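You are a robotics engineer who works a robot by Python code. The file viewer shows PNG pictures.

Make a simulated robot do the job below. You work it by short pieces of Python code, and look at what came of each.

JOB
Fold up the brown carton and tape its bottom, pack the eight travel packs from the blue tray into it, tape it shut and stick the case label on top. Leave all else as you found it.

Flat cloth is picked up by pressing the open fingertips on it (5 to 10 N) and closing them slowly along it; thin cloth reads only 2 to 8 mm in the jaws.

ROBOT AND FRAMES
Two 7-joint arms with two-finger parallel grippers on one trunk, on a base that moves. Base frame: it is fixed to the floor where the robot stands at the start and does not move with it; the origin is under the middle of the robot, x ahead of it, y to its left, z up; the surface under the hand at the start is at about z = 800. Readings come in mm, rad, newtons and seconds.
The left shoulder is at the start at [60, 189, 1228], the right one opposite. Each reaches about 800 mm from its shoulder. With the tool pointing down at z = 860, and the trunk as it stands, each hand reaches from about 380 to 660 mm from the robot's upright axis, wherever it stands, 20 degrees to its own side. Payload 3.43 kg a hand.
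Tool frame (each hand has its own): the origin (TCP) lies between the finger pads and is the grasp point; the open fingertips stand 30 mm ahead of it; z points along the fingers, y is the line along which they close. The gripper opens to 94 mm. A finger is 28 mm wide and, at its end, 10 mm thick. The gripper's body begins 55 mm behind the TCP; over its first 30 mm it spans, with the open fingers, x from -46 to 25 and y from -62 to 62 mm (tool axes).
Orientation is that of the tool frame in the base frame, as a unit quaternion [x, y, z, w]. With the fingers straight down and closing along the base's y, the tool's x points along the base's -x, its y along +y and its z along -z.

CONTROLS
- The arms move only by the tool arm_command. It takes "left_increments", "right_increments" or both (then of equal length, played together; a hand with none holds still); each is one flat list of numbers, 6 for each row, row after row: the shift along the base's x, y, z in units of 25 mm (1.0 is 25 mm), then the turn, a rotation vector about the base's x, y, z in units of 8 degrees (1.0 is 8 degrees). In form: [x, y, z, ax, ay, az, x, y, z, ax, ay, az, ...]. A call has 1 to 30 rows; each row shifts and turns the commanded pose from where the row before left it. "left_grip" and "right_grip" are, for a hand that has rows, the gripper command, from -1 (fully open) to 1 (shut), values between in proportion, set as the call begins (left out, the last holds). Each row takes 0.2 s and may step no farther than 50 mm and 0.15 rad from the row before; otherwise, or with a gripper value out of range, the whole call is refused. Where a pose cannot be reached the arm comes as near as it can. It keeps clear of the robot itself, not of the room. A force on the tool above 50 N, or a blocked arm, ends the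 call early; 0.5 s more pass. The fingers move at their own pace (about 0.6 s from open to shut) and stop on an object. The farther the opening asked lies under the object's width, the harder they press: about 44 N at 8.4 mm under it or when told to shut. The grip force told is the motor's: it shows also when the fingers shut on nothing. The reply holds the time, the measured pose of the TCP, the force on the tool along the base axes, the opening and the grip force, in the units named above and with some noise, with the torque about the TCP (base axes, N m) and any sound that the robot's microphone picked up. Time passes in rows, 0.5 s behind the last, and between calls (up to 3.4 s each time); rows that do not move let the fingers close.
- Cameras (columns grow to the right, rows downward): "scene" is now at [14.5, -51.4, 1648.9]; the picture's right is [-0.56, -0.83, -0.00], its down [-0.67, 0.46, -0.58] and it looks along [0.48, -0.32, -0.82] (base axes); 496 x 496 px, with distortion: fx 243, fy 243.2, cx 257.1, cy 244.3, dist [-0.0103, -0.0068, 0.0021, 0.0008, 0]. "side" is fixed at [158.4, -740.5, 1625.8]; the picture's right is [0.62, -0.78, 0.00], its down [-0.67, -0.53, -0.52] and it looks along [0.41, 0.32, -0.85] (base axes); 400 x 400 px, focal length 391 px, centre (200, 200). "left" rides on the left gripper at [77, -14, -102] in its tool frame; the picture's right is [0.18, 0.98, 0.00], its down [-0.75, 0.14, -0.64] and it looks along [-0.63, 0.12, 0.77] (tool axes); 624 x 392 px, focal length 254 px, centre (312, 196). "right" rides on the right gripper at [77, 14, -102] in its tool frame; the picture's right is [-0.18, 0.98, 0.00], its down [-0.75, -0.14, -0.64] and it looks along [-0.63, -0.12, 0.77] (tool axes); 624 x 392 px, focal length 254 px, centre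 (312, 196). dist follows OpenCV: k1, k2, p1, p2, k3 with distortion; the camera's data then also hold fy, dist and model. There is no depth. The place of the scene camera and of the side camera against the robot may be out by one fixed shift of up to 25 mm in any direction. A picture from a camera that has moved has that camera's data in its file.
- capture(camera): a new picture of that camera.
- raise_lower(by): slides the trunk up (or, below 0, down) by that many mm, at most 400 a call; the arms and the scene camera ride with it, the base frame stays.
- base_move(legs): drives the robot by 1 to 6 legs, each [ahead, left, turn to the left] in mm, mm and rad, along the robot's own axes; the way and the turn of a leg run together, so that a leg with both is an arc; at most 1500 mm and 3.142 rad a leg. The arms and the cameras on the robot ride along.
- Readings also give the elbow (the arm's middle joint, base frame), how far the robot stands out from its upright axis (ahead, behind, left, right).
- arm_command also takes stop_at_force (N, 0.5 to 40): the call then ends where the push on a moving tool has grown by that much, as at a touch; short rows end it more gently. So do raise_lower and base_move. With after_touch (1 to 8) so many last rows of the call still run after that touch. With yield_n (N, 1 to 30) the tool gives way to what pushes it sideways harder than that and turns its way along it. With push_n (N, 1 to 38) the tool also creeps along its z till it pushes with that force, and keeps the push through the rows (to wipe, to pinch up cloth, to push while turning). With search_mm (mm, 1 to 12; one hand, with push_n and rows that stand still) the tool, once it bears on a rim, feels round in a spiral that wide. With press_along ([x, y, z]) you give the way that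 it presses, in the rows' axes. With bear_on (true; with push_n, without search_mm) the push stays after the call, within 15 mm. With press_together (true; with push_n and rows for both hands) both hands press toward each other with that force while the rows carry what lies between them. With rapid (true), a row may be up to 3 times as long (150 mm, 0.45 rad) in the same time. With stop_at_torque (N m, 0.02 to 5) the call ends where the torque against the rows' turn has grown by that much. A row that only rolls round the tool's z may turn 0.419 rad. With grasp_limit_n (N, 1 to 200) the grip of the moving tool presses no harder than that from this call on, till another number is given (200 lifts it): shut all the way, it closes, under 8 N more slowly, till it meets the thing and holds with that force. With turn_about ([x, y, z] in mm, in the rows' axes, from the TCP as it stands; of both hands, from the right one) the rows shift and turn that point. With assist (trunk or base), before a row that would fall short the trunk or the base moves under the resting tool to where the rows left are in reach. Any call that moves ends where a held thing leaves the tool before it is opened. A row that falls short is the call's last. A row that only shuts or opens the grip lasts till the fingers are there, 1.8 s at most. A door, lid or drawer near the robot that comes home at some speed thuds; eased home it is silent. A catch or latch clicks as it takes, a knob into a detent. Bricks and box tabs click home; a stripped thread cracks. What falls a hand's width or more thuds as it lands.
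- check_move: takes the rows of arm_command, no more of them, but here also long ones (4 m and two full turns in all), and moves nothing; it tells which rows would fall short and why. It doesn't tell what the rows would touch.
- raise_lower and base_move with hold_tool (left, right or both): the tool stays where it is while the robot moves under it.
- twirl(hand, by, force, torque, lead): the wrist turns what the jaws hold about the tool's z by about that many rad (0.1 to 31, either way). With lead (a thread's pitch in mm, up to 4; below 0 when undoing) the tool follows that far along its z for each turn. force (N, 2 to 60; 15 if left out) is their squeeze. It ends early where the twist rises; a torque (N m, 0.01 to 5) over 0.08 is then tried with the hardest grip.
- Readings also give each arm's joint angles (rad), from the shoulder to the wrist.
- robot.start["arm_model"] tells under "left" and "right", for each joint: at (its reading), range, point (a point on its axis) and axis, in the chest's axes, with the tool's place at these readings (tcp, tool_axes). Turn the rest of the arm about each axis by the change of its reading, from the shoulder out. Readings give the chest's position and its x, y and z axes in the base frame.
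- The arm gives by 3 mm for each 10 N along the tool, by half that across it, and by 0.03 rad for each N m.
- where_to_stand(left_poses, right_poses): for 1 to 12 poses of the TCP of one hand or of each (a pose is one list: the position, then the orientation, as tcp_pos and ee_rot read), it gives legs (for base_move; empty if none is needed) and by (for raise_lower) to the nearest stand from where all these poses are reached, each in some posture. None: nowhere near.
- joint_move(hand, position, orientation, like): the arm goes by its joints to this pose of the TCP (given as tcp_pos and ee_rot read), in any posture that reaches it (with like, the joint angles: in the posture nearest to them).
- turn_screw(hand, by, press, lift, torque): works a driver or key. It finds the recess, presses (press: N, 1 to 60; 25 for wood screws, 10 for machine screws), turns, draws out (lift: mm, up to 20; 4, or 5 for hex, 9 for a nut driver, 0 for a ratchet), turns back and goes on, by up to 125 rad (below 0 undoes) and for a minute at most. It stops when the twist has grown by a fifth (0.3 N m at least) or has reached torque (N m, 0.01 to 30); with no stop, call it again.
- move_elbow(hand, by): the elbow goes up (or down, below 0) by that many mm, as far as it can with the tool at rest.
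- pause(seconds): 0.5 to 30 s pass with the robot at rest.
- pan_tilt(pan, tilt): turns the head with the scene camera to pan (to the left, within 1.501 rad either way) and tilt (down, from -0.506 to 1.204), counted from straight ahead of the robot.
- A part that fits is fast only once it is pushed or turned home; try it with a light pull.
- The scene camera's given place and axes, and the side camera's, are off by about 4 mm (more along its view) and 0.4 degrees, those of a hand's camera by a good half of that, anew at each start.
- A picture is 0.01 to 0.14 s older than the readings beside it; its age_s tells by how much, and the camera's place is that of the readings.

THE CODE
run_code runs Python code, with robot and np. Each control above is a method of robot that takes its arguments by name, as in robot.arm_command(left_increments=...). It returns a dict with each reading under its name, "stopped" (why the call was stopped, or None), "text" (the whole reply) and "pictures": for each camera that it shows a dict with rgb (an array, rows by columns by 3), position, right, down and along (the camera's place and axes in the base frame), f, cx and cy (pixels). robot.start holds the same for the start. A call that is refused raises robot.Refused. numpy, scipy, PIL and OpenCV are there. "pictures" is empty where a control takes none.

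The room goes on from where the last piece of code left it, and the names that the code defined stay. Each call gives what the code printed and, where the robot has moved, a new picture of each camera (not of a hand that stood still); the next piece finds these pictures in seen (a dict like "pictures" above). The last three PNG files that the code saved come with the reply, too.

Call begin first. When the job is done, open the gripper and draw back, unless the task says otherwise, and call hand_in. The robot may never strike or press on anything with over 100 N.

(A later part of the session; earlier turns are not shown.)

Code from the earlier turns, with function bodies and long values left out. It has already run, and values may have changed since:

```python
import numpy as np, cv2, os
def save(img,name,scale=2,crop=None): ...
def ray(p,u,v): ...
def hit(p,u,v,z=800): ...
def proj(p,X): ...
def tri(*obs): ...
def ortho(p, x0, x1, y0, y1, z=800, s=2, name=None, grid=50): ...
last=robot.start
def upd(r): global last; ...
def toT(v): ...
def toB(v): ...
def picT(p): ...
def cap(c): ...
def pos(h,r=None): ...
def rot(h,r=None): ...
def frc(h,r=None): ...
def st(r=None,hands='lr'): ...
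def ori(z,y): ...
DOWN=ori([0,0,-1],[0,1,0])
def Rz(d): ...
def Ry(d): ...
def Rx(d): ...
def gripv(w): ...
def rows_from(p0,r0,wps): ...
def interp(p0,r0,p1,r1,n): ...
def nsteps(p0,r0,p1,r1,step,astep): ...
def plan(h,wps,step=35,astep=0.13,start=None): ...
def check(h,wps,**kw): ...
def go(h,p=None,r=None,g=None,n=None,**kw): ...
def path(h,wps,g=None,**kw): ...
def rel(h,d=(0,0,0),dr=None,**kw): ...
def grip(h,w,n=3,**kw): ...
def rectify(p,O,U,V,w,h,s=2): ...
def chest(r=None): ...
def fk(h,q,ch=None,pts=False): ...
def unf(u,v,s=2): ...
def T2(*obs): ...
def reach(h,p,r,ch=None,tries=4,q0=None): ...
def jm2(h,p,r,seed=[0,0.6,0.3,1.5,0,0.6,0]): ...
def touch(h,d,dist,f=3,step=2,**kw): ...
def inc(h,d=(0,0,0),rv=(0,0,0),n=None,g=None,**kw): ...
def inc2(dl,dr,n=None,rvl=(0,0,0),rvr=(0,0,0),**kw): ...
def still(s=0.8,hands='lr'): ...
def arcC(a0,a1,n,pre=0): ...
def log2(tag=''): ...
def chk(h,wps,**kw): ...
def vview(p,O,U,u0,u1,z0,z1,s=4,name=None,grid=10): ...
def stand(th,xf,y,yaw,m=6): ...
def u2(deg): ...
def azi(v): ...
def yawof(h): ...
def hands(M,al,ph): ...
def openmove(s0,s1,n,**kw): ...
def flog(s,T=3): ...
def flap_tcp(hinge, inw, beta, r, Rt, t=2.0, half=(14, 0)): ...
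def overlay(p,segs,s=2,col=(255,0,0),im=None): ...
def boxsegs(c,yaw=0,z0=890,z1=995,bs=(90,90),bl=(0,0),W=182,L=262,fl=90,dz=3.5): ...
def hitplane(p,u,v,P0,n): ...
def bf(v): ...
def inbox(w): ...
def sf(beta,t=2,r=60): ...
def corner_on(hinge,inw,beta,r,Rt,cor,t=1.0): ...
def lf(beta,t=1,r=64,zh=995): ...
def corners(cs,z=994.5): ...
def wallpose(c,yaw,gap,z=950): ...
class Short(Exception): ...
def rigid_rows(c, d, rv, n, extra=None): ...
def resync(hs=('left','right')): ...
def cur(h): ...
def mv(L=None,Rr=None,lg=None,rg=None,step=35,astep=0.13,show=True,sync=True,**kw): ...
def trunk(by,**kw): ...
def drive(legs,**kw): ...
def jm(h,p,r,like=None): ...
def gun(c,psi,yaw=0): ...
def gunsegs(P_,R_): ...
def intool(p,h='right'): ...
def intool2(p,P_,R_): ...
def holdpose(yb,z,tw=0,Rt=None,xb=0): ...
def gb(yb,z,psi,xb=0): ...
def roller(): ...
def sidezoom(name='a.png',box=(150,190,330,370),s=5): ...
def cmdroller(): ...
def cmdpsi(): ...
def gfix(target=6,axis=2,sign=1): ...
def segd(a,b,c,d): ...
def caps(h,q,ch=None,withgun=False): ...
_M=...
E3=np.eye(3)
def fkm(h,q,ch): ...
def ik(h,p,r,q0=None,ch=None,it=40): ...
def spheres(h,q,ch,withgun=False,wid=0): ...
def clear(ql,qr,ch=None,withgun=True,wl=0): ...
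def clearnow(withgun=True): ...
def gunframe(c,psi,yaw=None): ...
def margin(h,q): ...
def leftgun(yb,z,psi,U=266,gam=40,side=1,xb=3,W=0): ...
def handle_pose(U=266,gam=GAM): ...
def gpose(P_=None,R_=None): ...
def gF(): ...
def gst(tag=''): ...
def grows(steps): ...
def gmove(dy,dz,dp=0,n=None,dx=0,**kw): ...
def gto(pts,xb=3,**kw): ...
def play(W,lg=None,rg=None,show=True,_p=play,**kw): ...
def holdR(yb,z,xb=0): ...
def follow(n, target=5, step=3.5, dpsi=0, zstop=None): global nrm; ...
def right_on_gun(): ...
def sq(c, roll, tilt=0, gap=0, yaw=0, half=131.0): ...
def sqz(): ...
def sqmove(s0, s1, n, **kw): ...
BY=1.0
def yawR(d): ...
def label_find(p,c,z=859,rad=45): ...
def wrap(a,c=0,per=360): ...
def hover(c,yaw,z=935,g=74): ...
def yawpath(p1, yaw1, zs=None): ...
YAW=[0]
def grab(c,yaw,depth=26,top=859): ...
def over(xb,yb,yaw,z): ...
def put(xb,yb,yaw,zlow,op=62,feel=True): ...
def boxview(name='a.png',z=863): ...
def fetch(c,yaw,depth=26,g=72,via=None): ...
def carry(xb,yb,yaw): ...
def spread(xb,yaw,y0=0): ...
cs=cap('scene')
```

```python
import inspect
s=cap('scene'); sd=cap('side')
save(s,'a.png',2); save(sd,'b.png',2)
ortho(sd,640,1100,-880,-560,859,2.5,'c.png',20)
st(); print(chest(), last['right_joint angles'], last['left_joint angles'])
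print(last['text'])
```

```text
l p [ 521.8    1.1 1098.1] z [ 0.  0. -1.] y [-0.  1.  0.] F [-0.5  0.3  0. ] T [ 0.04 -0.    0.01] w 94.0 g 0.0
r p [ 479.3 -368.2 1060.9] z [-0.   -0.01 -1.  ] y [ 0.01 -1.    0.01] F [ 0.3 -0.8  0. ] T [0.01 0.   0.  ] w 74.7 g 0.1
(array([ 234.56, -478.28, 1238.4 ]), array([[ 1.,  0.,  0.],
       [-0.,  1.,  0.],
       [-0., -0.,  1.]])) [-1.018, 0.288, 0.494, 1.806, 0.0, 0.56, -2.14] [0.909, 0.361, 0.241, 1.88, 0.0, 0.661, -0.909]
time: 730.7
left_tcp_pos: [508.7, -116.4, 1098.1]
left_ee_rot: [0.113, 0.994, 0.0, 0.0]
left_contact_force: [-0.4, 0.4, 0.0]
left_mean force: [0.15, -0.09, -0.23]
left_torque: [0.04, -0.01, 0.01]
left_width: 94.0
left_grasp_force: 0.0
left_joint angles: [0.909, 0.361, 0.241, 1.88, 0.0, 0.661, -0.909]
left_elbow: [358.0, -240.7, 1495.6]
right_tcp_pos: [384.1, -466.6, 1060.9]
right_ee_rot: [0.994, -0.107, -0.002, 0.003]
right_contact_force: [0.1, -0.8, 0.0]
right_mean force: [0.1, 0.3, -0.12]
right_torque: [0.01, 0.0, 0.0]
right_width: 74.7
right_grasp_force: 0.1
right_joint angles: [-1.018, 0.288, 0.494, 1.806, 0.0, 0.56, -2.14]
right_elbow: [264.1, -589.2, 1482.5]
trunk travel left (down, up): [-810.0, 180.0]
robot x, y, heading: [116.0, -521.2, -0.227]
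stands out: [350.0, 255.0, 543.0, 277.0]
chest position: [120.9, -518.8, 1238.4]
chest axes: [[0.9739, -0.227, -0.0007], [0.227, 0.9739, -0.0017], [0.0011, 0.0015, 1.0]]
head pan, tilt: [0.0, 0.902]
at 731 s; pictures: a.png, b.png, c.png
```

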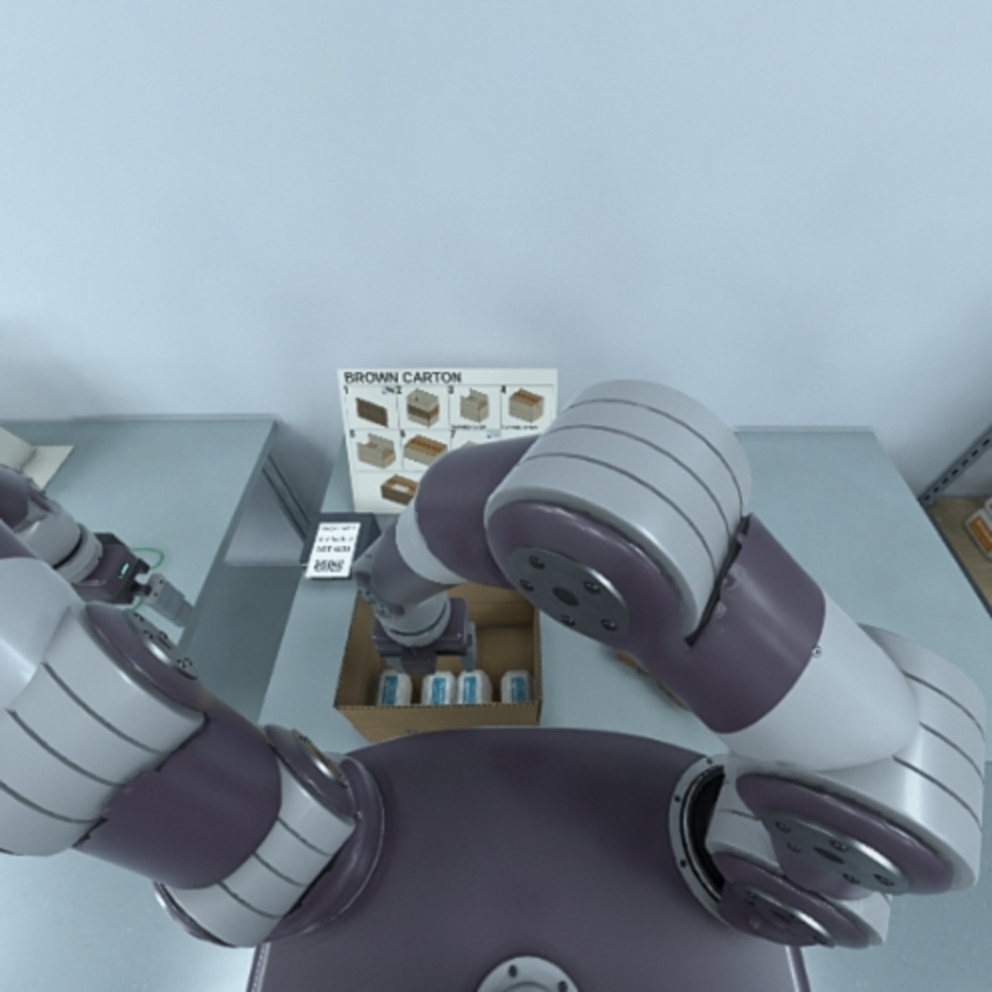

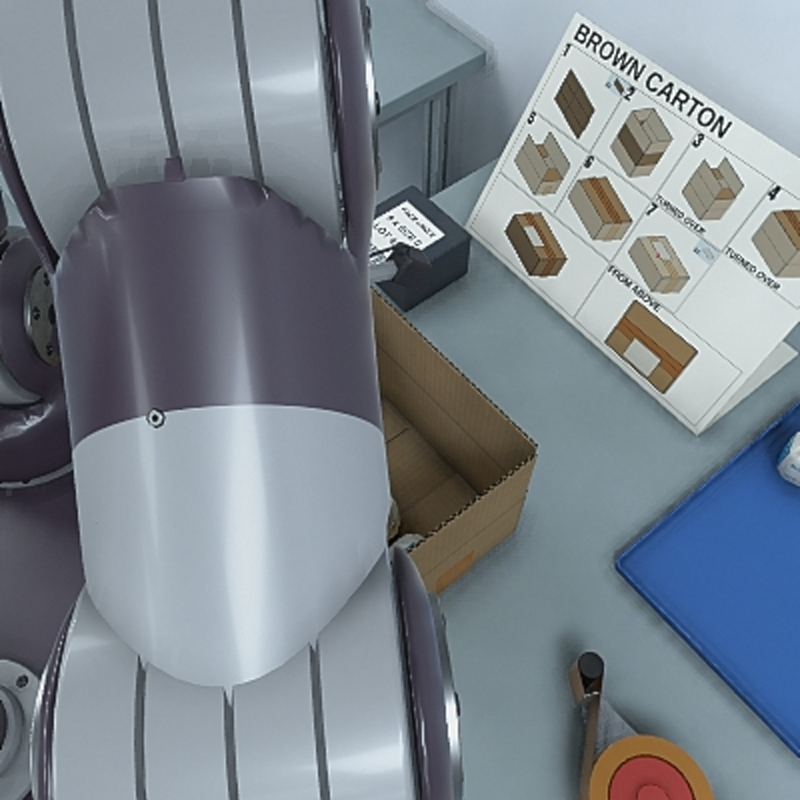

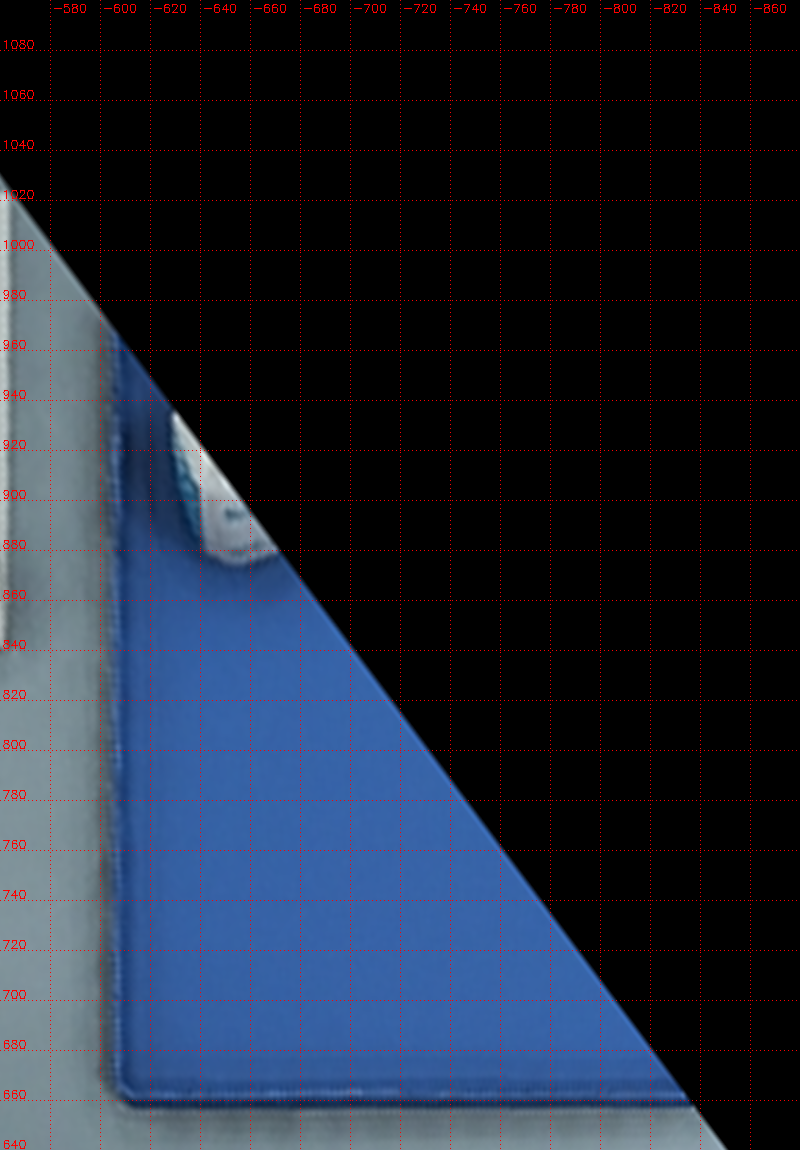

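```python
print(_M['right']['rg'].round(2))
def pit(az,p,flip=0): return Rz(az)*Ry(-p)*Rz(flip)*DOWN
PK={'P5':((907,-786),-20),'P6':((928,-660),17),'P7':((998,-661),0),'P8':((1009,-753),15)}
def best(c,az,ch,flip):
    for p in range(0,85,5):
        for q7 in (0,2.8,-2.8):
            q,e,a=ik('right',[c[0],c[1],845],pit(az,p,flip),[0,1.0,0.2,0.8,0,0.5,q7],ch,60)
            if e<1.5 and a<0.01 and q[3]>0.45: return p,q.round(2)
    return None
for bx,by,hd,tz in [(235,-480,0,1150),(235,-560,0,1150),(235,-560,12,1150),(235,-560,20,1150),(255,-560,15,1150)]:
    ch=(np.array([bx,by,tz]),Rz(hd).as_matrix()); print(bx,by,hd,tz)
    for k,(c,az) in PK.items(): print('  ',k,best(c,az,ch,0),best(c,az,ch,180))
```

```text
[[-2.25  2.25]
 [-0.31  2.71]
 [-0.45  1.66]
 [ 0.03  2.57]
 [-2.86  2.86]
 [-2.01  0.96]
 [-3.    3.  ]]
235 -480 0 1150
   P5 (15, array([ 0.18,  1.46,  0.07,  0.54, -0.06,  0.82,  0.21])) (15, array([ 0.18,  1.45,  0.12,  0.48, -0.06,  0.84, -2.93]))
   P6 (15, array([ 0.01,  1.69, -0.22,  0.47,  0.1 ,  0.94, -0.36])) (15, array([ 0.01,  1.69, -0.22,  0.47,  0.1 ,  0.94,  2.78]))
   P7 (45, array([-0.01,  1.53,  0.13,  0.48, -0.04,  0.21,  0.04])) (50, array([-0.01,  1.52,  0.05,  0.69, -1.32,  0.01, -1.81]))
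   P8 None None
235 -560 0 1150
   P5 (10, array([ 0.05,  1.62, -0.22,  0.63, -0.06,  0.94,  0.34])) (10, array([ 0.05,  1.62, -0.22,  0.63, -0.06,  0.94, -2.81]))
   P6 (20, array([-0.12,  1.47,  0.07,  0.53,  0.09,  0.73, -0.24])) (20, array([-0.12,  1.45,  0.15,  0.45,  0.09,  0.75,  2.91]))
   P7 (45, array([-0.15,  1.7 , -0.16,  0.59, -0.43,  0.26,  0.52])) (45, array([-0.15,  1.71, -0.19,  0.61, -0.43,  0.26, -2.62]))
   P8 (50, array([ 0.08,  1.8 , -0.24,  0.53, -2.22, -0.33,  2.03])) (50, array([ 0.08,  1.75, -0.13,  0.47,  0.9 ,  0.34,  2.04]))
235 -560 12 1150
   P5 (5, array([ 0.3 ,  1.34,  0.14,  0.67, -0.03,  0.91,  0.28])) (5, array([ 0.3 ,  1.5 , -0.24,  0.92, -0.03,  0.87, -2.86]))
   P6 (10, array([ 0.1 ,  1.39,  0.11,  0.62,  0.04,  0.85, -0.22])) (10, array([0.1 , 1.35, 0.25, 0.48, 0.04, 0.89, 2.93]))
   P7 (30, array([ 0.09,  1.49,  0.09,  0.51, -0.12,  0.53,  0.21])) (30, array([ 0.09,  1.49,  0.12,  0.48, -0.12,  0.54, -2.93]))
   P8 (35, array([ 0.3 ,  1.5 ,  0.12,  0.47,  0.42,  0.51, -0.67])) (35, array([0.3 , 1.53, 0.02, 0.58, 0.45, 0.48, 2.44]))
235 -560 20 1150
   P5 (0, array([ 0.47,  1.37, -0.01,  0.84,  0.  ,  0.94,  0.22])) (0, array([ 0.47,  1.43, -0.13,  0.91,  0.  ,  0.93, -2.92]))
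   P6 (5, array([ 0.26,  1.32,  0.15,  0.69,  0.02,  0.89, -0.22])) (5, array([0.26, 1.32, 0.16, 0.68, 0.02, 0.9 , 2.92]))
   P7 (20, array([ 0.25,  1.53,  0.03,  0.47, -0.05,  0.77,  0.12])) (25, array([ 0.25,  1.38,  0.17,  0.61, -0.08,  0.55, -2.98]))
   P8 (25, array([ 0.45,  1.53,  0.04,  0.47,  0.24,  0.7 , -0.51])) (25, array([0.45, 1.53, 0.04, 0.47, 0.24, 0.7 , 2.63]))
255 -560 15 1150
   P5 (0, array([0.37, 1.26, 0.2 , 0.76, 0.  , 0.93, 0.24])) (0, array([ 0.37,  1.43, -0.19,  1.02,  0.  ,  0.89, -2.9 ]))
   P6 (5, array([ 0.15,  1.29,  0.18,  0.73,  0.02,  0.86, -0.2 ])) (5, array([0.15, 1.24, 0.34, 0.57, 0.02, 0.91, 2.94]))
   P7 (20, array([ 0.15,  1.47,  0.08,  0.53, -0.06,  0.72,  0.15])) (20, array([ 0.15,  1.58, -0.21,  0.73, -0.06,  0.69, -2.98]))
   P8 (25, array([ 0.35,  1.44,  0.11,  0.55,  0.25,  0.64, -0.52])) (25, array([0.35, 1.45, 0.11, 0.55, 0.25, 0.64, 2.62]))
at 731 s; pictures: none, as the robot has not moved
```

```python
w=[((320,60,1050),Rz(-30)*DOWN),((300,60,950),Rz(-60)*DOWN)]
if chk('left',w):
    path('left',w); upd(robot.pause(seconds=0.5)); l=cap('left'); save(l,'a.png',2); print(l['position'],l['along'])
    ortho(l,0,900,-900,100,200,1,'b.png',100)
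```

```text
every row is in reach
l p [299.7  61.5 947.7] z [ 0.  0. -1.] y [0.87 0.5  0.  ] F [-0.4  0.4 -0.3] T [-0.03 -0.01 -0.02] w 94.0 g 0.0
[ 249.25  121.51 1049.1 ] [ 0.42 -0.49 -0.76]
at 735 s; pictures: scene, left, side, a.png, b.png
```

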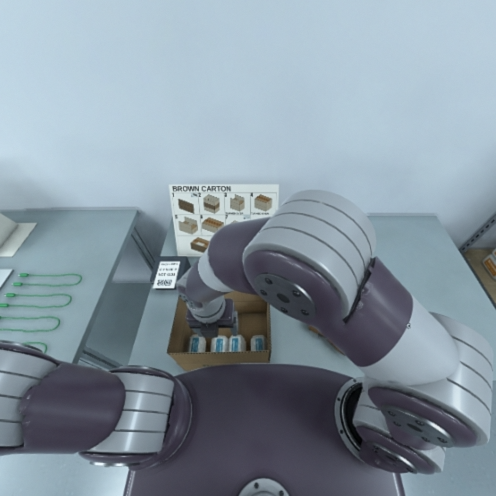

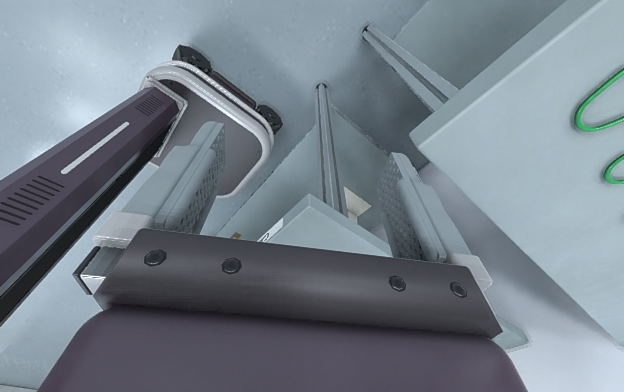

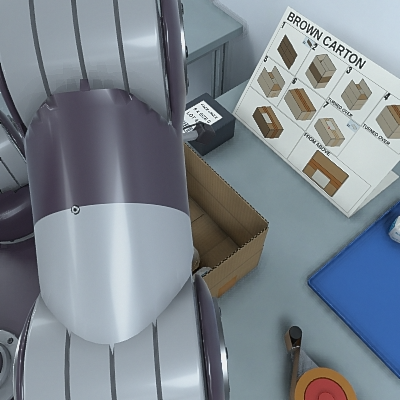

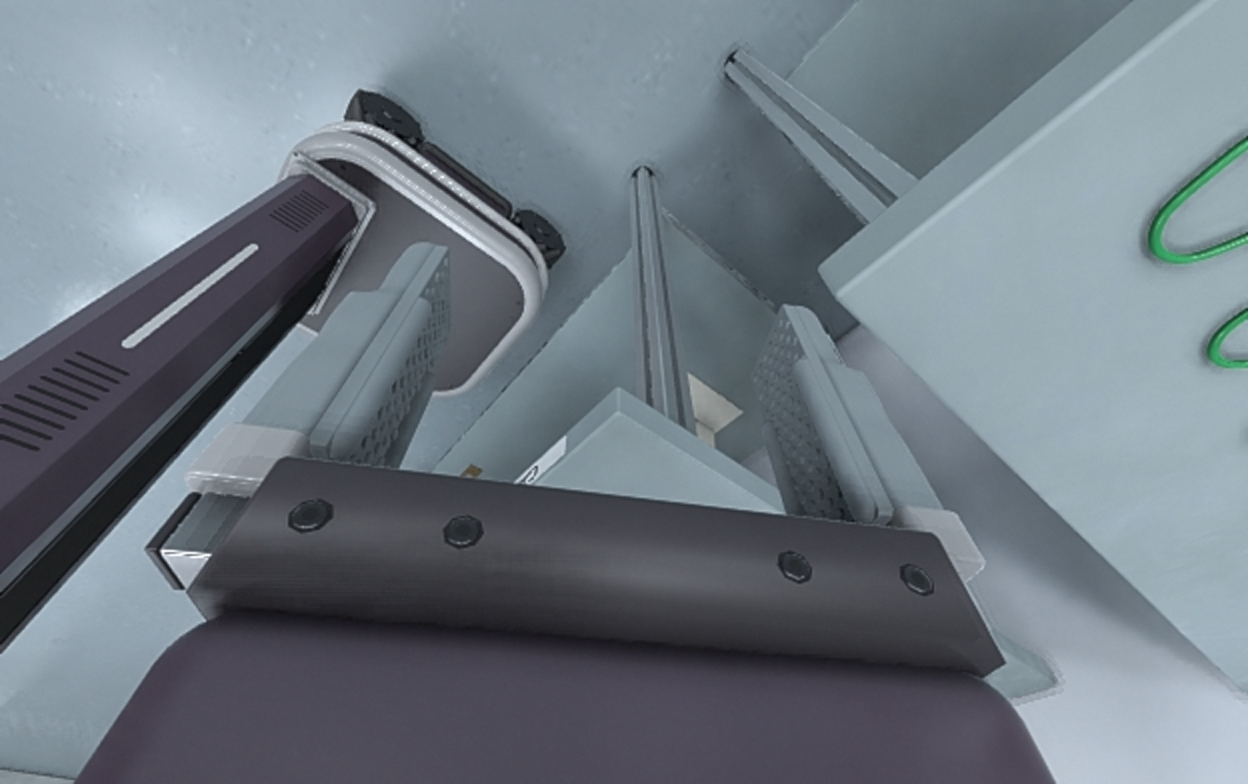

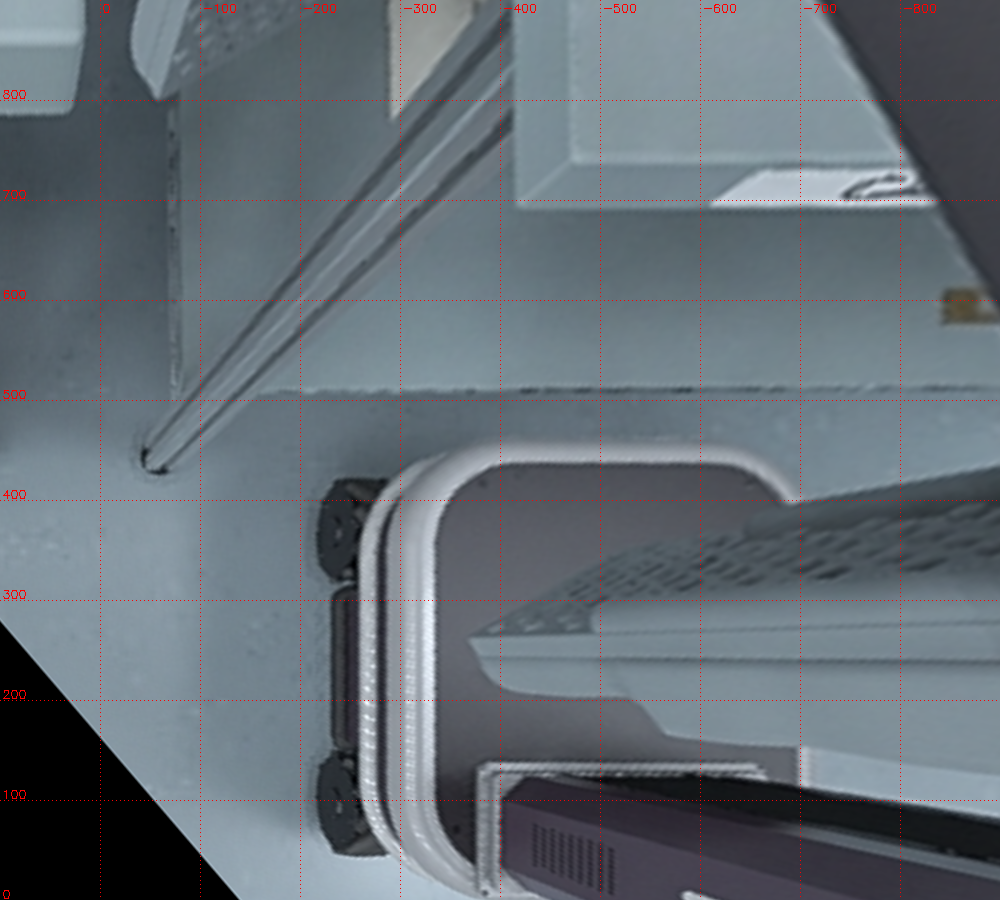

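```python
PK2={'P5':((907,-786),-20),'P6':((928,-660),107),'P7':((998,-661),90),'P8':((1009,-753),105)}
def solve(p,r,ch,h='right'):
    o=[]
    for q1 in (0.3,1.4):
      for q7 in (0,2.5,-2.5):
        q,e,a=ik(h,p,r,[q1,1.0,0.2,1.0,0,0.7,q7],ch,80)
        if e<1.5 and a<0.01: return q.round(2)
    return None
for bx,by,hd,tz in [(245,-780,90,1236),(245,-780,90,1180),(255,-780,90,1180),(225,-700,70,1180)]:
    ch=(np.array([bx,by,tz]),Rz(hd).as_matrix()); print(bx,by,hd,tz)
    for k,(c,yw) in PK2.items():
        print('  ',k,[solve(*hover(c,yw,z),ch) for z in (863,935)])
    for yb in (50,-50):
        print('   box',[solve(*over(42.5,yb,0,z),ch) for z in (863,1060)])
```

```text
245 -780 90 1236
   P5 [array([ 1.7 ,  1.15,  0.3 ,  1.2 , -0.  ,  0.5 ,  0.22]), array([ 1.7 ,  0.91,  0.37,  1.27, -0.  ,  0.59,  0.22])]
   P6 [array([ 1.47,  1.21,  0.35,  0.92, -0.  ,  0.66, -1.77]), array([ 1.47,  1.01,  0.35,  1.06, -0.  ,  0.72, -1.77])]
   P7 [None, None]
   P8 [None, None]
   box [array([0.3 , 0.97, 0.5 , 1.3 , 0.  , 0.37, 1.25]), array([0.3 , 0.5 , 0.39, 1.55, 0.  , 0.7 , 1.25])]
   box [array([ 0.4 ,  0.77,  0.69,  1.6 , -0.01,  0.08,  1.16]), array([0.4 , 0.22, 0.52, 1.89, 0.  , 0.51, 1.15])]
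245 -780 90 1180
   P5 [array([ 1.7 ,  0.96,  0.36,  1.25, -0.  ,  0.57,  0.22]), array([ 1.7 ,  0.78,  0.36,  1.32, -0.  ,  0.68,  0.22])]
   P6 [array([ 1.47,  1.05,  0.35,  1.03, -0.  ,  0.7 , -1.77]), array([ 1.47,  0.89,  0.33,  1.13, -0.  ,  0.8 , -1.77])]
   P7 [None, None]
   P8 [None, None]
   box [array([0.3 , 0.81, 0.49, 1.41, 0.  , 0.43, 1.25]), array([0.3 , 0.42, 0.33, 1.55, 0.  , 0.84, 1.25])]
   box [array([0.4 , 0.59, 0.67, 1.72, 0.  , 0.17, 1.15]), array([0.4 , 0.12, 0.44, 1.9 , 0.  , 0.68, 1.15])]
255 -780 90 1180
   P5 [array([ 1.7 ,  0.93,  0.38,  1.3 , -0.  ,  0.53,  0.22]), array([ 1.7 ,  0.75,  0.38,  1.37, -0.  ,  0.65,  0.22])]
   P6 [array([ 1.47,  1.01,  0.38,  1.08, -0.  ,  0.67, -1.76]), array([ 1.47,  0.85,  0.35,  1.18, -0.  ,  0.76, -1.76])]
   P7 [array([ 1.48,  1.39,  0.03,  0.78, -0.  ,  0.94, -1.48]), None]
   P8 [None, None]
   box [array([0.28, 0.81, 0.5 , 1.42, 0.  , 0.43, 1.27]), array([0.28, 0.41, 0.33, 1.56, 0.  , 0.84, 1.27])]
   box [array([0.37, 0.58, 0.68, 1.73, 0.  , 0.16, 1.18]), array([0.37, 0.11, 0.45, 1.91, 0.  , 0.67, 1.18])]
225 -700 70 1180
   P5 [array([ 1.37,  0.99,  0.36,  1.18, -0.  ,  0.62,  0.2 ]), array([ 1.37,  0.83,  0.33,  1.27, -0.  ,  0.72,  0.2 ])]
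   P6 [array([ 1.15,  1.1 ,  0.3 ,  1.  , -0.  ,  0.74, -1.79]), array([ 1.15,  0.94,  0.28,  1.1 , -0.  ,  0.83, -1.79])]
   P7 [None, None]
   P8 [None, None]
   box [array([-0.01,  0.79,  0.51,  1.43,  0.  ,  0.41,  1.21]), array([-0.01,  0.39,  0.34,  1.58,  0.  ,  0.83,  1.21])]
   box [array([0.1 , 0.58, 0.68, 1.74, 0.01, 0.15, 1.1 ]), array([0.1 , 0.1 , 0.45, 1.92, 0.  , 0.67, 1.11])]
at 735 s; pictures: none, as the robot has not moved
```

```python
for bx,by,hd,tz in [(250,-780,90,1300),(250,-780,90,1260),(250,-780,90,1220),(250,-780,90,1180),(250,-780,90,1140)]:
    ch=(np.array([bx,by,tz]),Rz(hd).as_matrix()); print(bx,by,hd,tz)
    for k,(c,yw) in list(PK2.items())[2:]:
        for z in (863,935):
            p,Rt=hover(c,yw,z)
            for a in range(0,30,2):
                q=solve(p,Ry(-a)*Rt,ch)
                if q is not None and q[3]>0.4: print('  ',k,z,a,q); break
```

```text
250 -780 90 1300
   P7 863 6 [ 1.48  1.78  0.    0.42 -0.01  0.83 -1.47]
   P7 935 2 [ 1.48  1.51  0.1   0.6  -0.01  0.91 -1.48]
   P8 863 12 [ 1.65  1.7   0.09  0.48  0.03  0.66 -1.93]
   P8 935 4 [ 1.65  1.58  0.06  0.5   0.    0.94 -1.91]
250 -780 90 1260
   P7 863 2 [ 1.48  1.69 -0.01  0.49 -0.01  0.94 -1.48]
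   P7 935 0 [ 1.48  1.54 -0.22  0.87 -0.    0.94 -1.48]
   P8 863 6 [ 1.65  1.67  0.04  0.45  0.01  0.88 -1.92]
   P8 935 4 [ 1.65  1.41  0.12  0.62  0.    0.92 -1.91]
250 -780 90 1220
   P7 863 2 [ 1.48  1.48  0.11  0.62 -0.01  0.9  -1.48]
   P7 935 2 [ 1.48  1.25  0.15  0.77 -0.01  0.93 -1.48]
   P8 863 4 [ 1.65  1.54  0.08  0.53  0.    0.93 -1.91]
   P8 935 4 [ 1.65  1.28  0.14  0.71  0.    0.94 -1.91]
250 -780 90 1180
   P7 863 0 [ 1.48  1.52 -0.22  0.9  -0.    0.94 -1.48]
   P7 935 2 [ 1.48  1.32 -0.22  1.07 -0.01  0.94 -1.48]
   P8 863 4 [ 1.65  1.38  0.13  0.64  0.    0.92 -1.91]
   P8 935 4 [ 1.65  1.34 -0.22  1.    0.    0.94 -1.91]
250 -780 90 1140
   P7 863 2 [ 1.48  1.23  0.14  0.79 -0.01  0.94 -1.48]
   P7 935 4 [ 1.48  1.17 -0.14  1.1  -0.01  0.94 -1.48]
   P8 863 4 [ 1.65  1.27  0.11  0.74  0.    0.94 -1.91]
   P8 935 6 [ 1.65  1.17 -0.07  1.    0.01  0.94 -1.91]
at 735 s; pictures: none, as the robot has not moved
```

```python
wl=[((300,60,1100),Rz(-30)*DOWN),((520,-130,1140),Rz(20)*DOWN)]
wr=[((480,-370,1110),yawR(181))]+[((480+85*k/4,-370-370*k/4,1110+30*k/4),yawR(181-201*k/4)) for k in (1,2,3,4)]
if chk('left',wl) and chk('right',wr):
    path('right',wr); YAW[0]=-20
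    path('left',wl)
    drive([[-130,-302,0]])
    print(last['stands out'])
    r=upd(robot.pan_tilt(pan=-1.2,tilt=1.1)); save(cap('scene'),'a.png',1.5)
    r=upd(robot.pan_tilt(pan=1.4,tilt=1.1)); save(cap('scene'),'b.png',1.5)
```

```text
every row is in reach
every row is in reach
r p [ 565.2 -742.5 1139. ] z [-0. -0. -1.] y [ 0.34  0.94 -0.  ] F [ 0.1 -0.1  0.2] T [-0.02 -0.01  0.  ] w 74.7 g 0.0
l p [ 523.6 -132.3 1139.6] z [ 0.  0. -1.] y [-0.34  0.94 -0.  ] F [ 0.3  1.  -0.4] T [ 0.02 -0.01 -0.03] w 94.0 g 0.0
l p [ 395.1 -434.9 1138.5] z [ 0. -0. -1.] y [-0.34  0.94 -0.  ] F [ 0.1 -0.4  0.1] T [ 0.02 -0.03  0.  ] w 94.0 g 0.2
r p [  434.1 -1045.8  1139.6] z [ 0. -0. -1.] y [0.34 0.94 0.  ] F [-0.2 -0.8  0.3] T [ 0.02 -0.01 -0.01] w 74.7 g 0.1
chest [ 105. -782. 1236.] heading -0.006000000000000005
[381.0, 263.0, 412.0, 318.0]
at 752 s; pictures: scene, right, left, side, a.png, b.png
```

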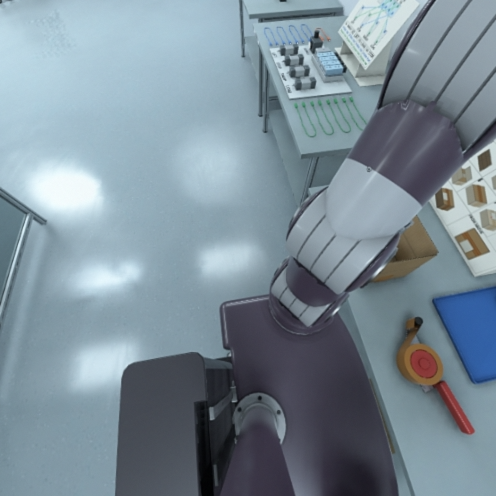

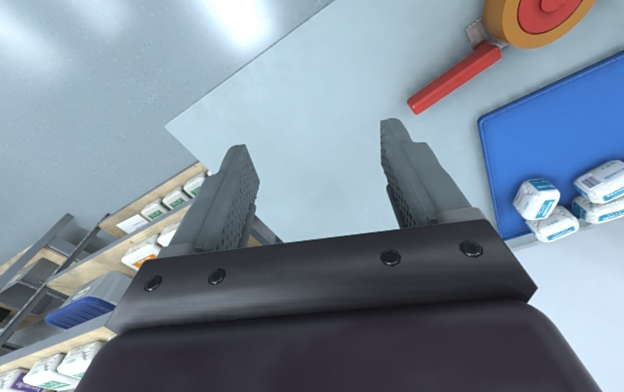

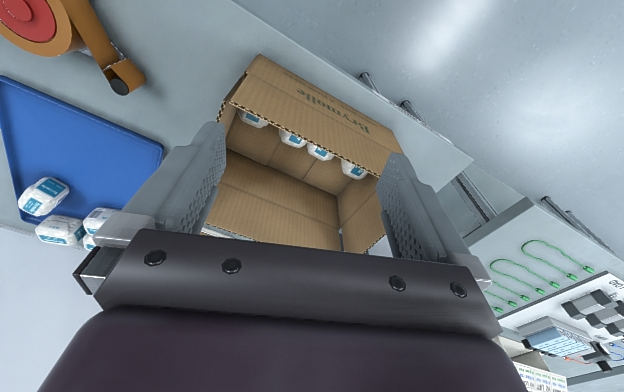

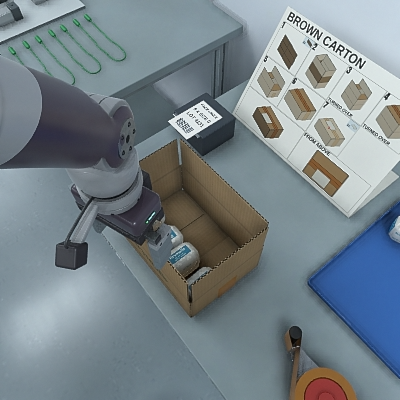

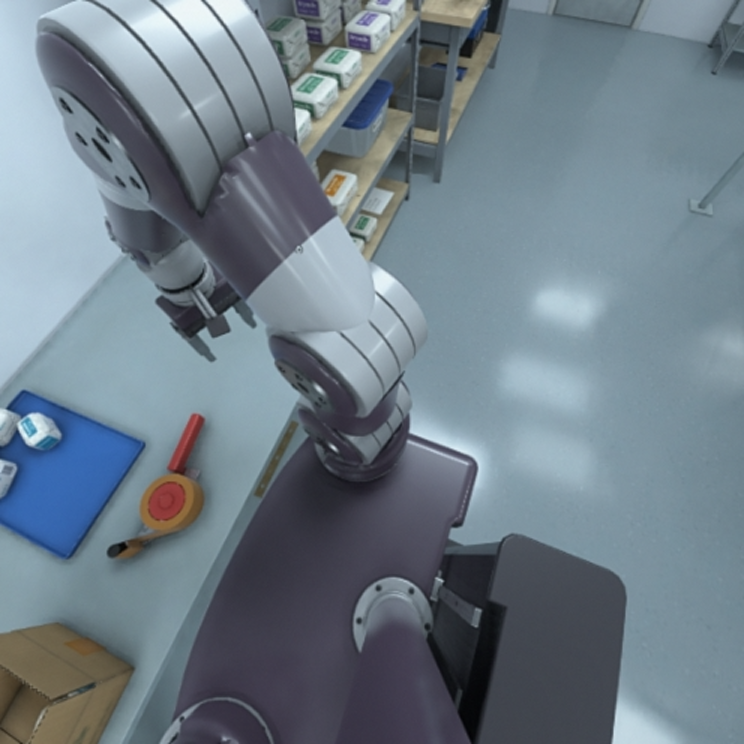

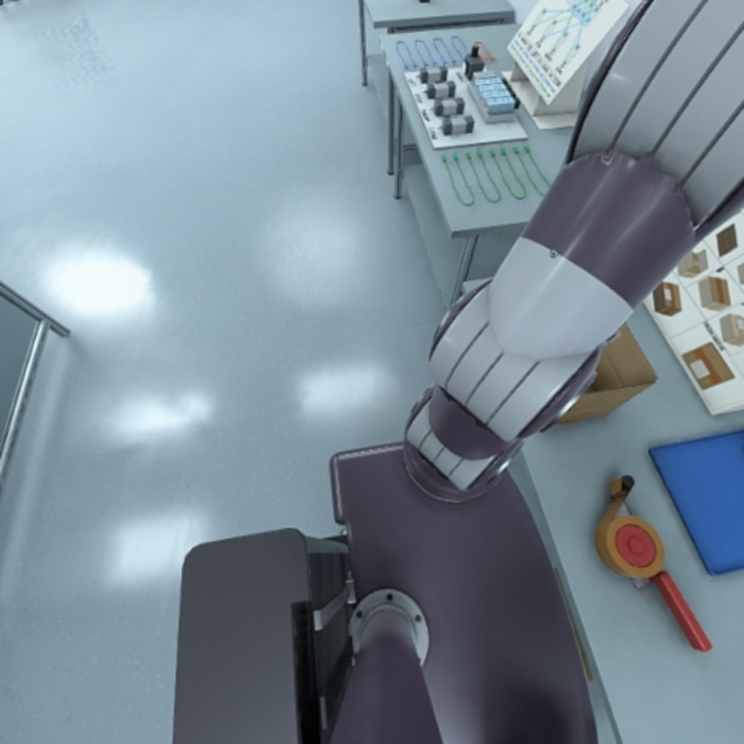

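```python
upd(robot.pan_tilt(pan=-1.3,tilt=0.95))
drive([[0,0,1.577]])
c=chest()[0]; drive([[-780-c[1],-(235-c[0]),0]])
print(last['stands out']); YAW[0]=70
```

```text
l p [-228.3 -474.3 1138.9] z [ 0.01  0.   -1.  ] y [-0.96 -0.29 -0.01] F [-0.7  0.3 -0.1] T [-0.01  0.01 -0.01] w 94.0 g 0.0
r p [ 385.1 -463.5 1139.5] z [ 0. -0. -1.] y [-0.92  0.39 -0.  ] F [-0.5  0.8  1.1] T [-0.01 -0.   -0.02] w 74.7 g 0.1
chest [ 104. -780. 1235.] heading 1.524
l p [ -94.3 -480.5 1138.9] z [ 0.  0. -1.] y [-0.96 -0.29 -0.  ] F [ 1.  -0.3  0. ] T [-0.01 -0.01 -0.02] w 94.0 g 0.0
r p [ 518.6 -470.4 1139. ] z [ 0.  0. -1.] y [-0.92  0.39  0.  ] F [0.3 0.1 1.3] T [-0.01  0.04  0.03] w 74.7 g 0.1
chest [ 239. -787. 1237.] heading 1.52
[382.0, 256.0, 411.0, 319.0]
at 761 s; pictures: scene, right, left, side
```

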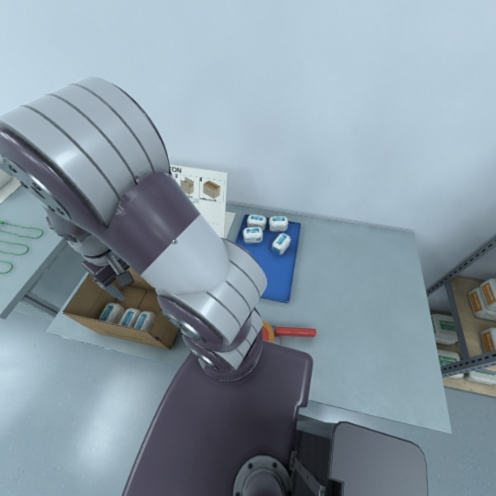

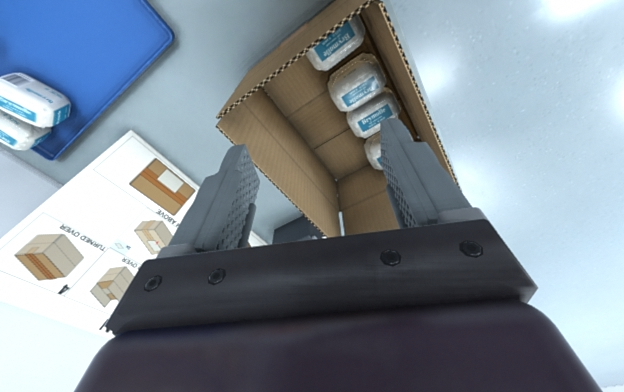

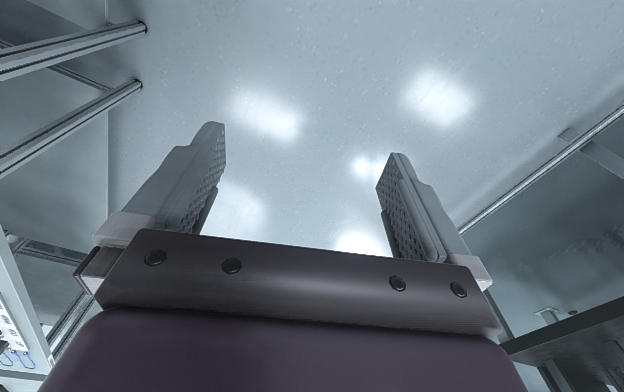

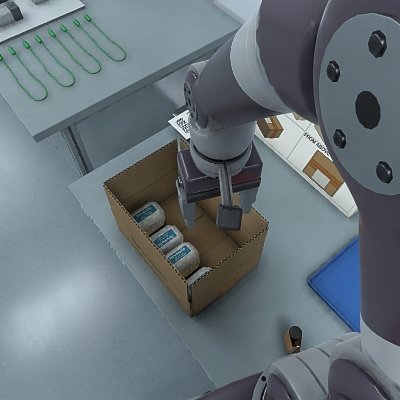

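```python
drive([[0,-12,0]]); trunk(-15)
YAW[0]=67
w=yawpath([720,-620,1090],20)
if chk('right',w):
    path('right',w,show=False)
    fetch((907,-786),-20,26,72)
    st()
```

```text
l p [ -83.7 -481.7 1139.8] z [ 0.  0. -1.] y [-0.96 -0.29 -0.  ] F [-0.   0.5  0.6] T [0.   0.04 0.01] w 94.0 g 0.0
r p [ 530.2 -470.4 1139.6] z [ 0.  0. -1.] y [-0.92  0.39  0.  ] F [ 0.3  0.5 -0.2] T [-0.    0.01  0.01] w 74.7 g 0.0
chest [ 249. -788. 1236.] heading 1.5210000000000001
l p [ -83.7 -483.4 1124.6] z [ 0.01  0.   -1.  ] y [-0.96 -0.29 -0.01] F [-0.5 -0.4  0. ] T [-0.01 -0.01  0.03] w 94.0 g 0.0
r p [ 528.5 -469.8 1125. ] z [ 0.  0. -1.] y [-0.92  0.39 -0.  ] F [-0.3 -0.2  0.2] T [0.01 0.   0.02] w 74.7 g 0.1
chest [ 250. -788. 1222.]
every row is in reach
found (array([ 911.54, -784.19]), np.float64(157.47943496704102), 53.05133056640625, 20.72787094116211)
r p [ 899.5 -780.7  862.5] z [-0.01  0.   -1.  ] y [0.38 0.92 0.  ] F [0.8 0.1 0. ] T [-0.02 -0.01 -0.02] w 50.4 g 8.3
r p [ 900.7 -781.7  907.9] z [-0.01  0.   -1.  ] y [0.38 0.92 0.  ] F [-0.2 -0.3 -0.3] T [ 0.03  0.01 -0.01] w 50.4 g 7.9
l p [ -83.9 -483.4 1125.2] z [ 0.  0. -1.] y [-0.96 -0.29 -0.  ] F [0.1 0.1 0.7] T [-0.01 -0.    0.02] w 94.0 g 0.2
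r p [ 900.7 -781.7  907.9] z [-0.01  0.   -1.  ] y [0.38 0.92 0.  ] F [-0.2 -0.3 -0.3] T [ 0.03  0.01 -0.01] w 50.4 g 7.9
at 777 s; pictures: scene, right, left, side
```

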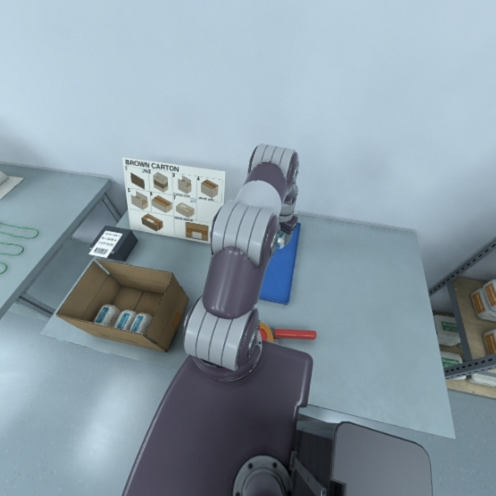

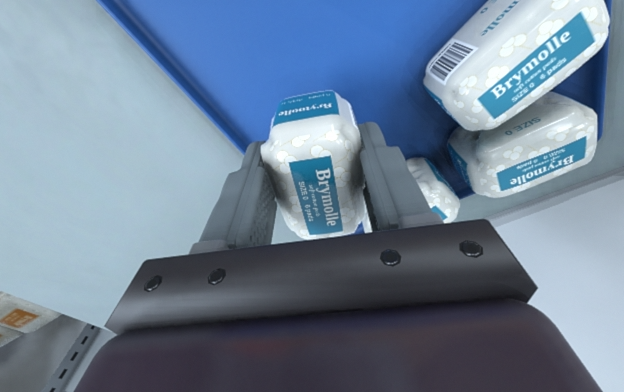

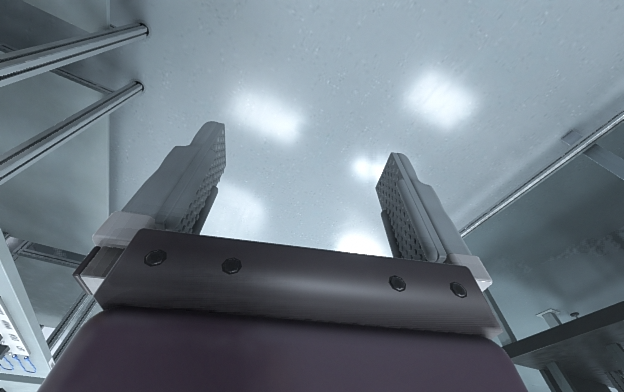

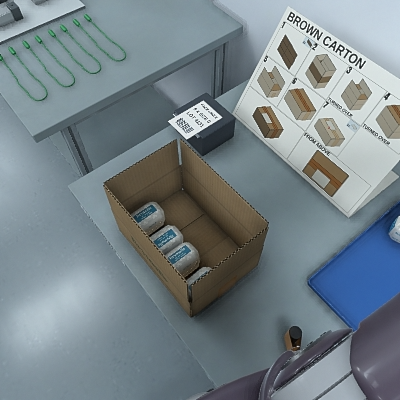

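```python
sdA=cap('side'); scA=cap('scene')
p,Rt=over(42.5,50,0,1058)
w=[(cur('right')[0]*[1,1,0]+[-40,0,1058],cur('right')[1]),(p,Rt),(p*[1,1,0]+[0,0,863],Rt)]
if chk('right',w):
    carry(42.5,50,0); st(None,'r'); h=boxview('a.png',995); boxview('b.png',863)
```

```text
every row is in reach
r p [ 558.3 -320.1 1055.1] z [ 0.   -0.01 -1.  ] y [-0.02  1.   -0.01] F [-0.1 -0.2 -0.2] T [-0.01 -0.01  0.01] w 50.4 g 8.0
at 784 s; pictures: scene, right, side, a.png, b.png
```

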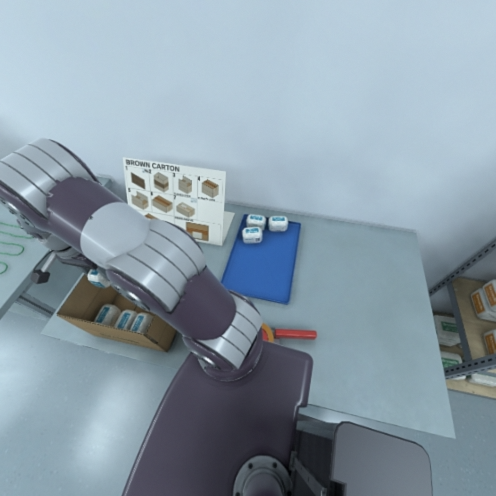

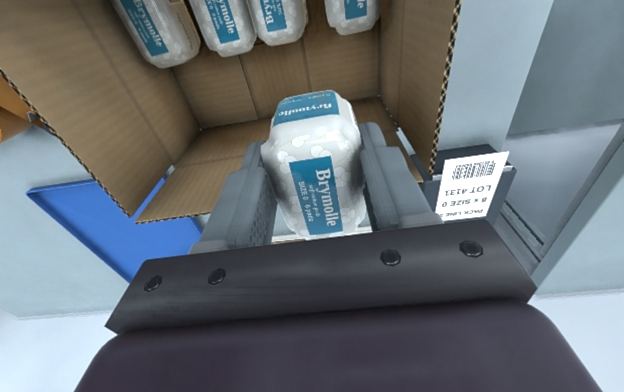

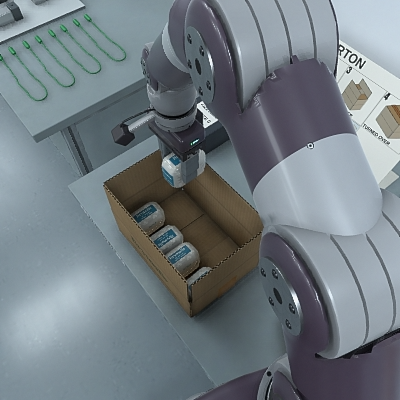

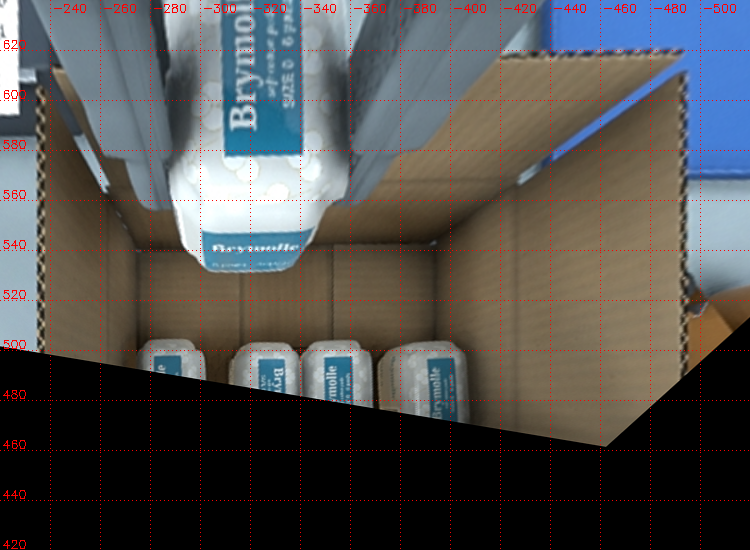

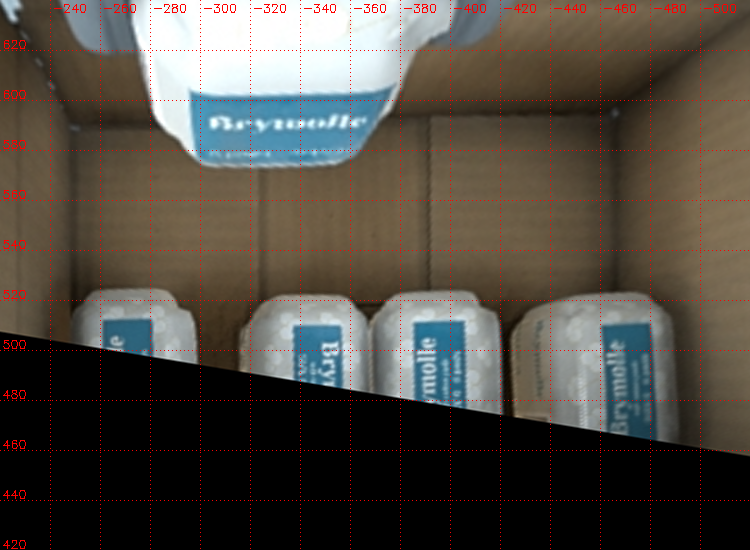

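```python
put(42.5,50,0,863,62); boxview('a.png',863)
```

```text
r p [ 557.7 -316.8  865.3] z [ 0.  0. -1.] y [-0.01  1.    0.  ] F [ 0.9 -0.4 -0.3] T [-0.05  0.01  0.01] w 50.4 g 7.6
STOPPED stopped in row 8 (right hand): the force on the tool changed by as much as was asked; the commanded pose now lies on the row's line, as far along as the tool got
at 797 s; pictures: scene, right, side, a.png
```

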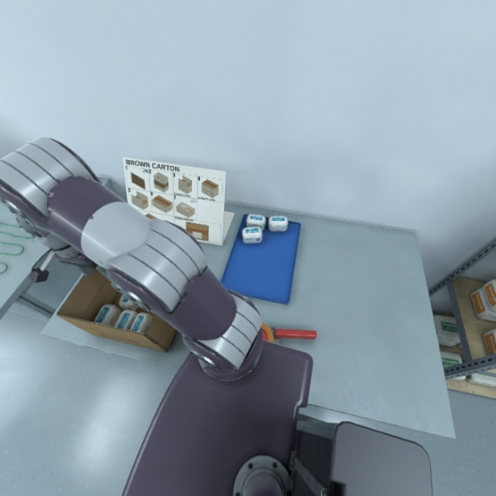

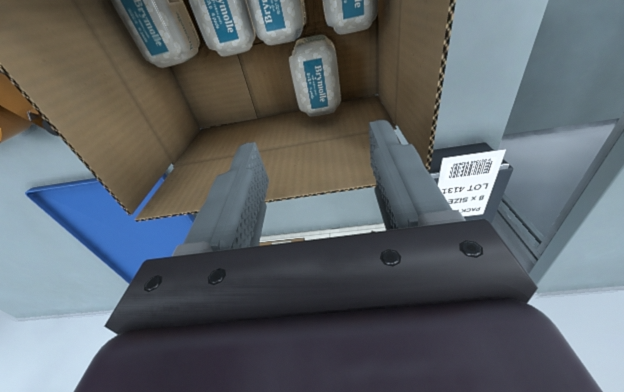

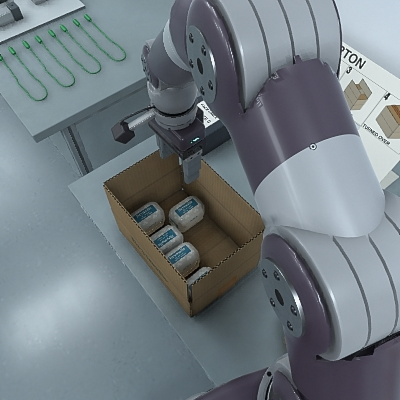

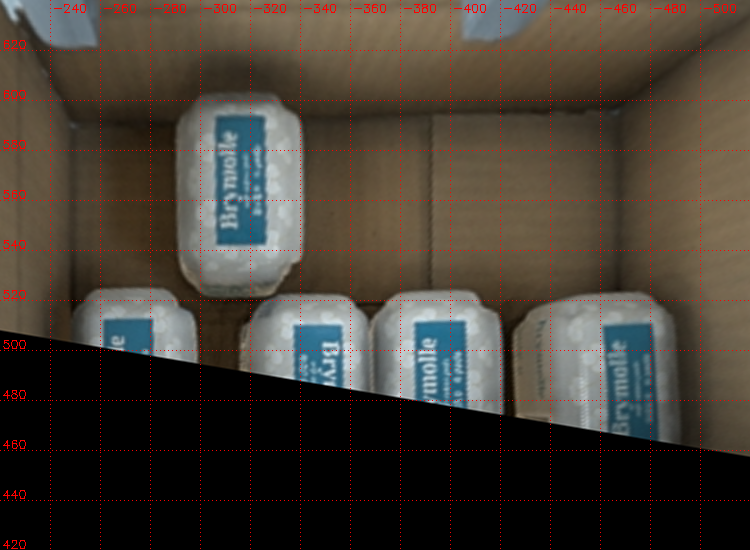

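```python
p,Rt=hover((930,-660),107)
w=yawpath([720,-580,1060],50)+yawpath([p[0]-30,p[1],1030],107)+[(p,Rt)]
if chk('right',w):
    path('right',w,g=62); upd(robot.pause(seconds=0.5)); h=cap('right')
    for c in [(930,-660),(998,-661),(1009,-753)]: print(label_find(h,c))
    ortho(h,860,1100,-820,-580,850,4,'a.png',20)
```

```text
every row is in reach
r p [ 931.9 -672.3  933.8] z [-0. -0. -1.] y [-0.96 -0.29  0.  ] F [-0.2  0.5 -0.7] T [ 0.01 -0.02  0.  ] w 62.5 g 0.0
(array([ 927.78, -662.15]), np.float64(108.06047821044923), 52.68971252441406, 20.92294438680013)
(array([ 999.5 , -663.17]), np.float64(90.00000000000001), 52.333333333333336, 21.0)
None
at 802 s; pictures: scene, right, side, a.png
```

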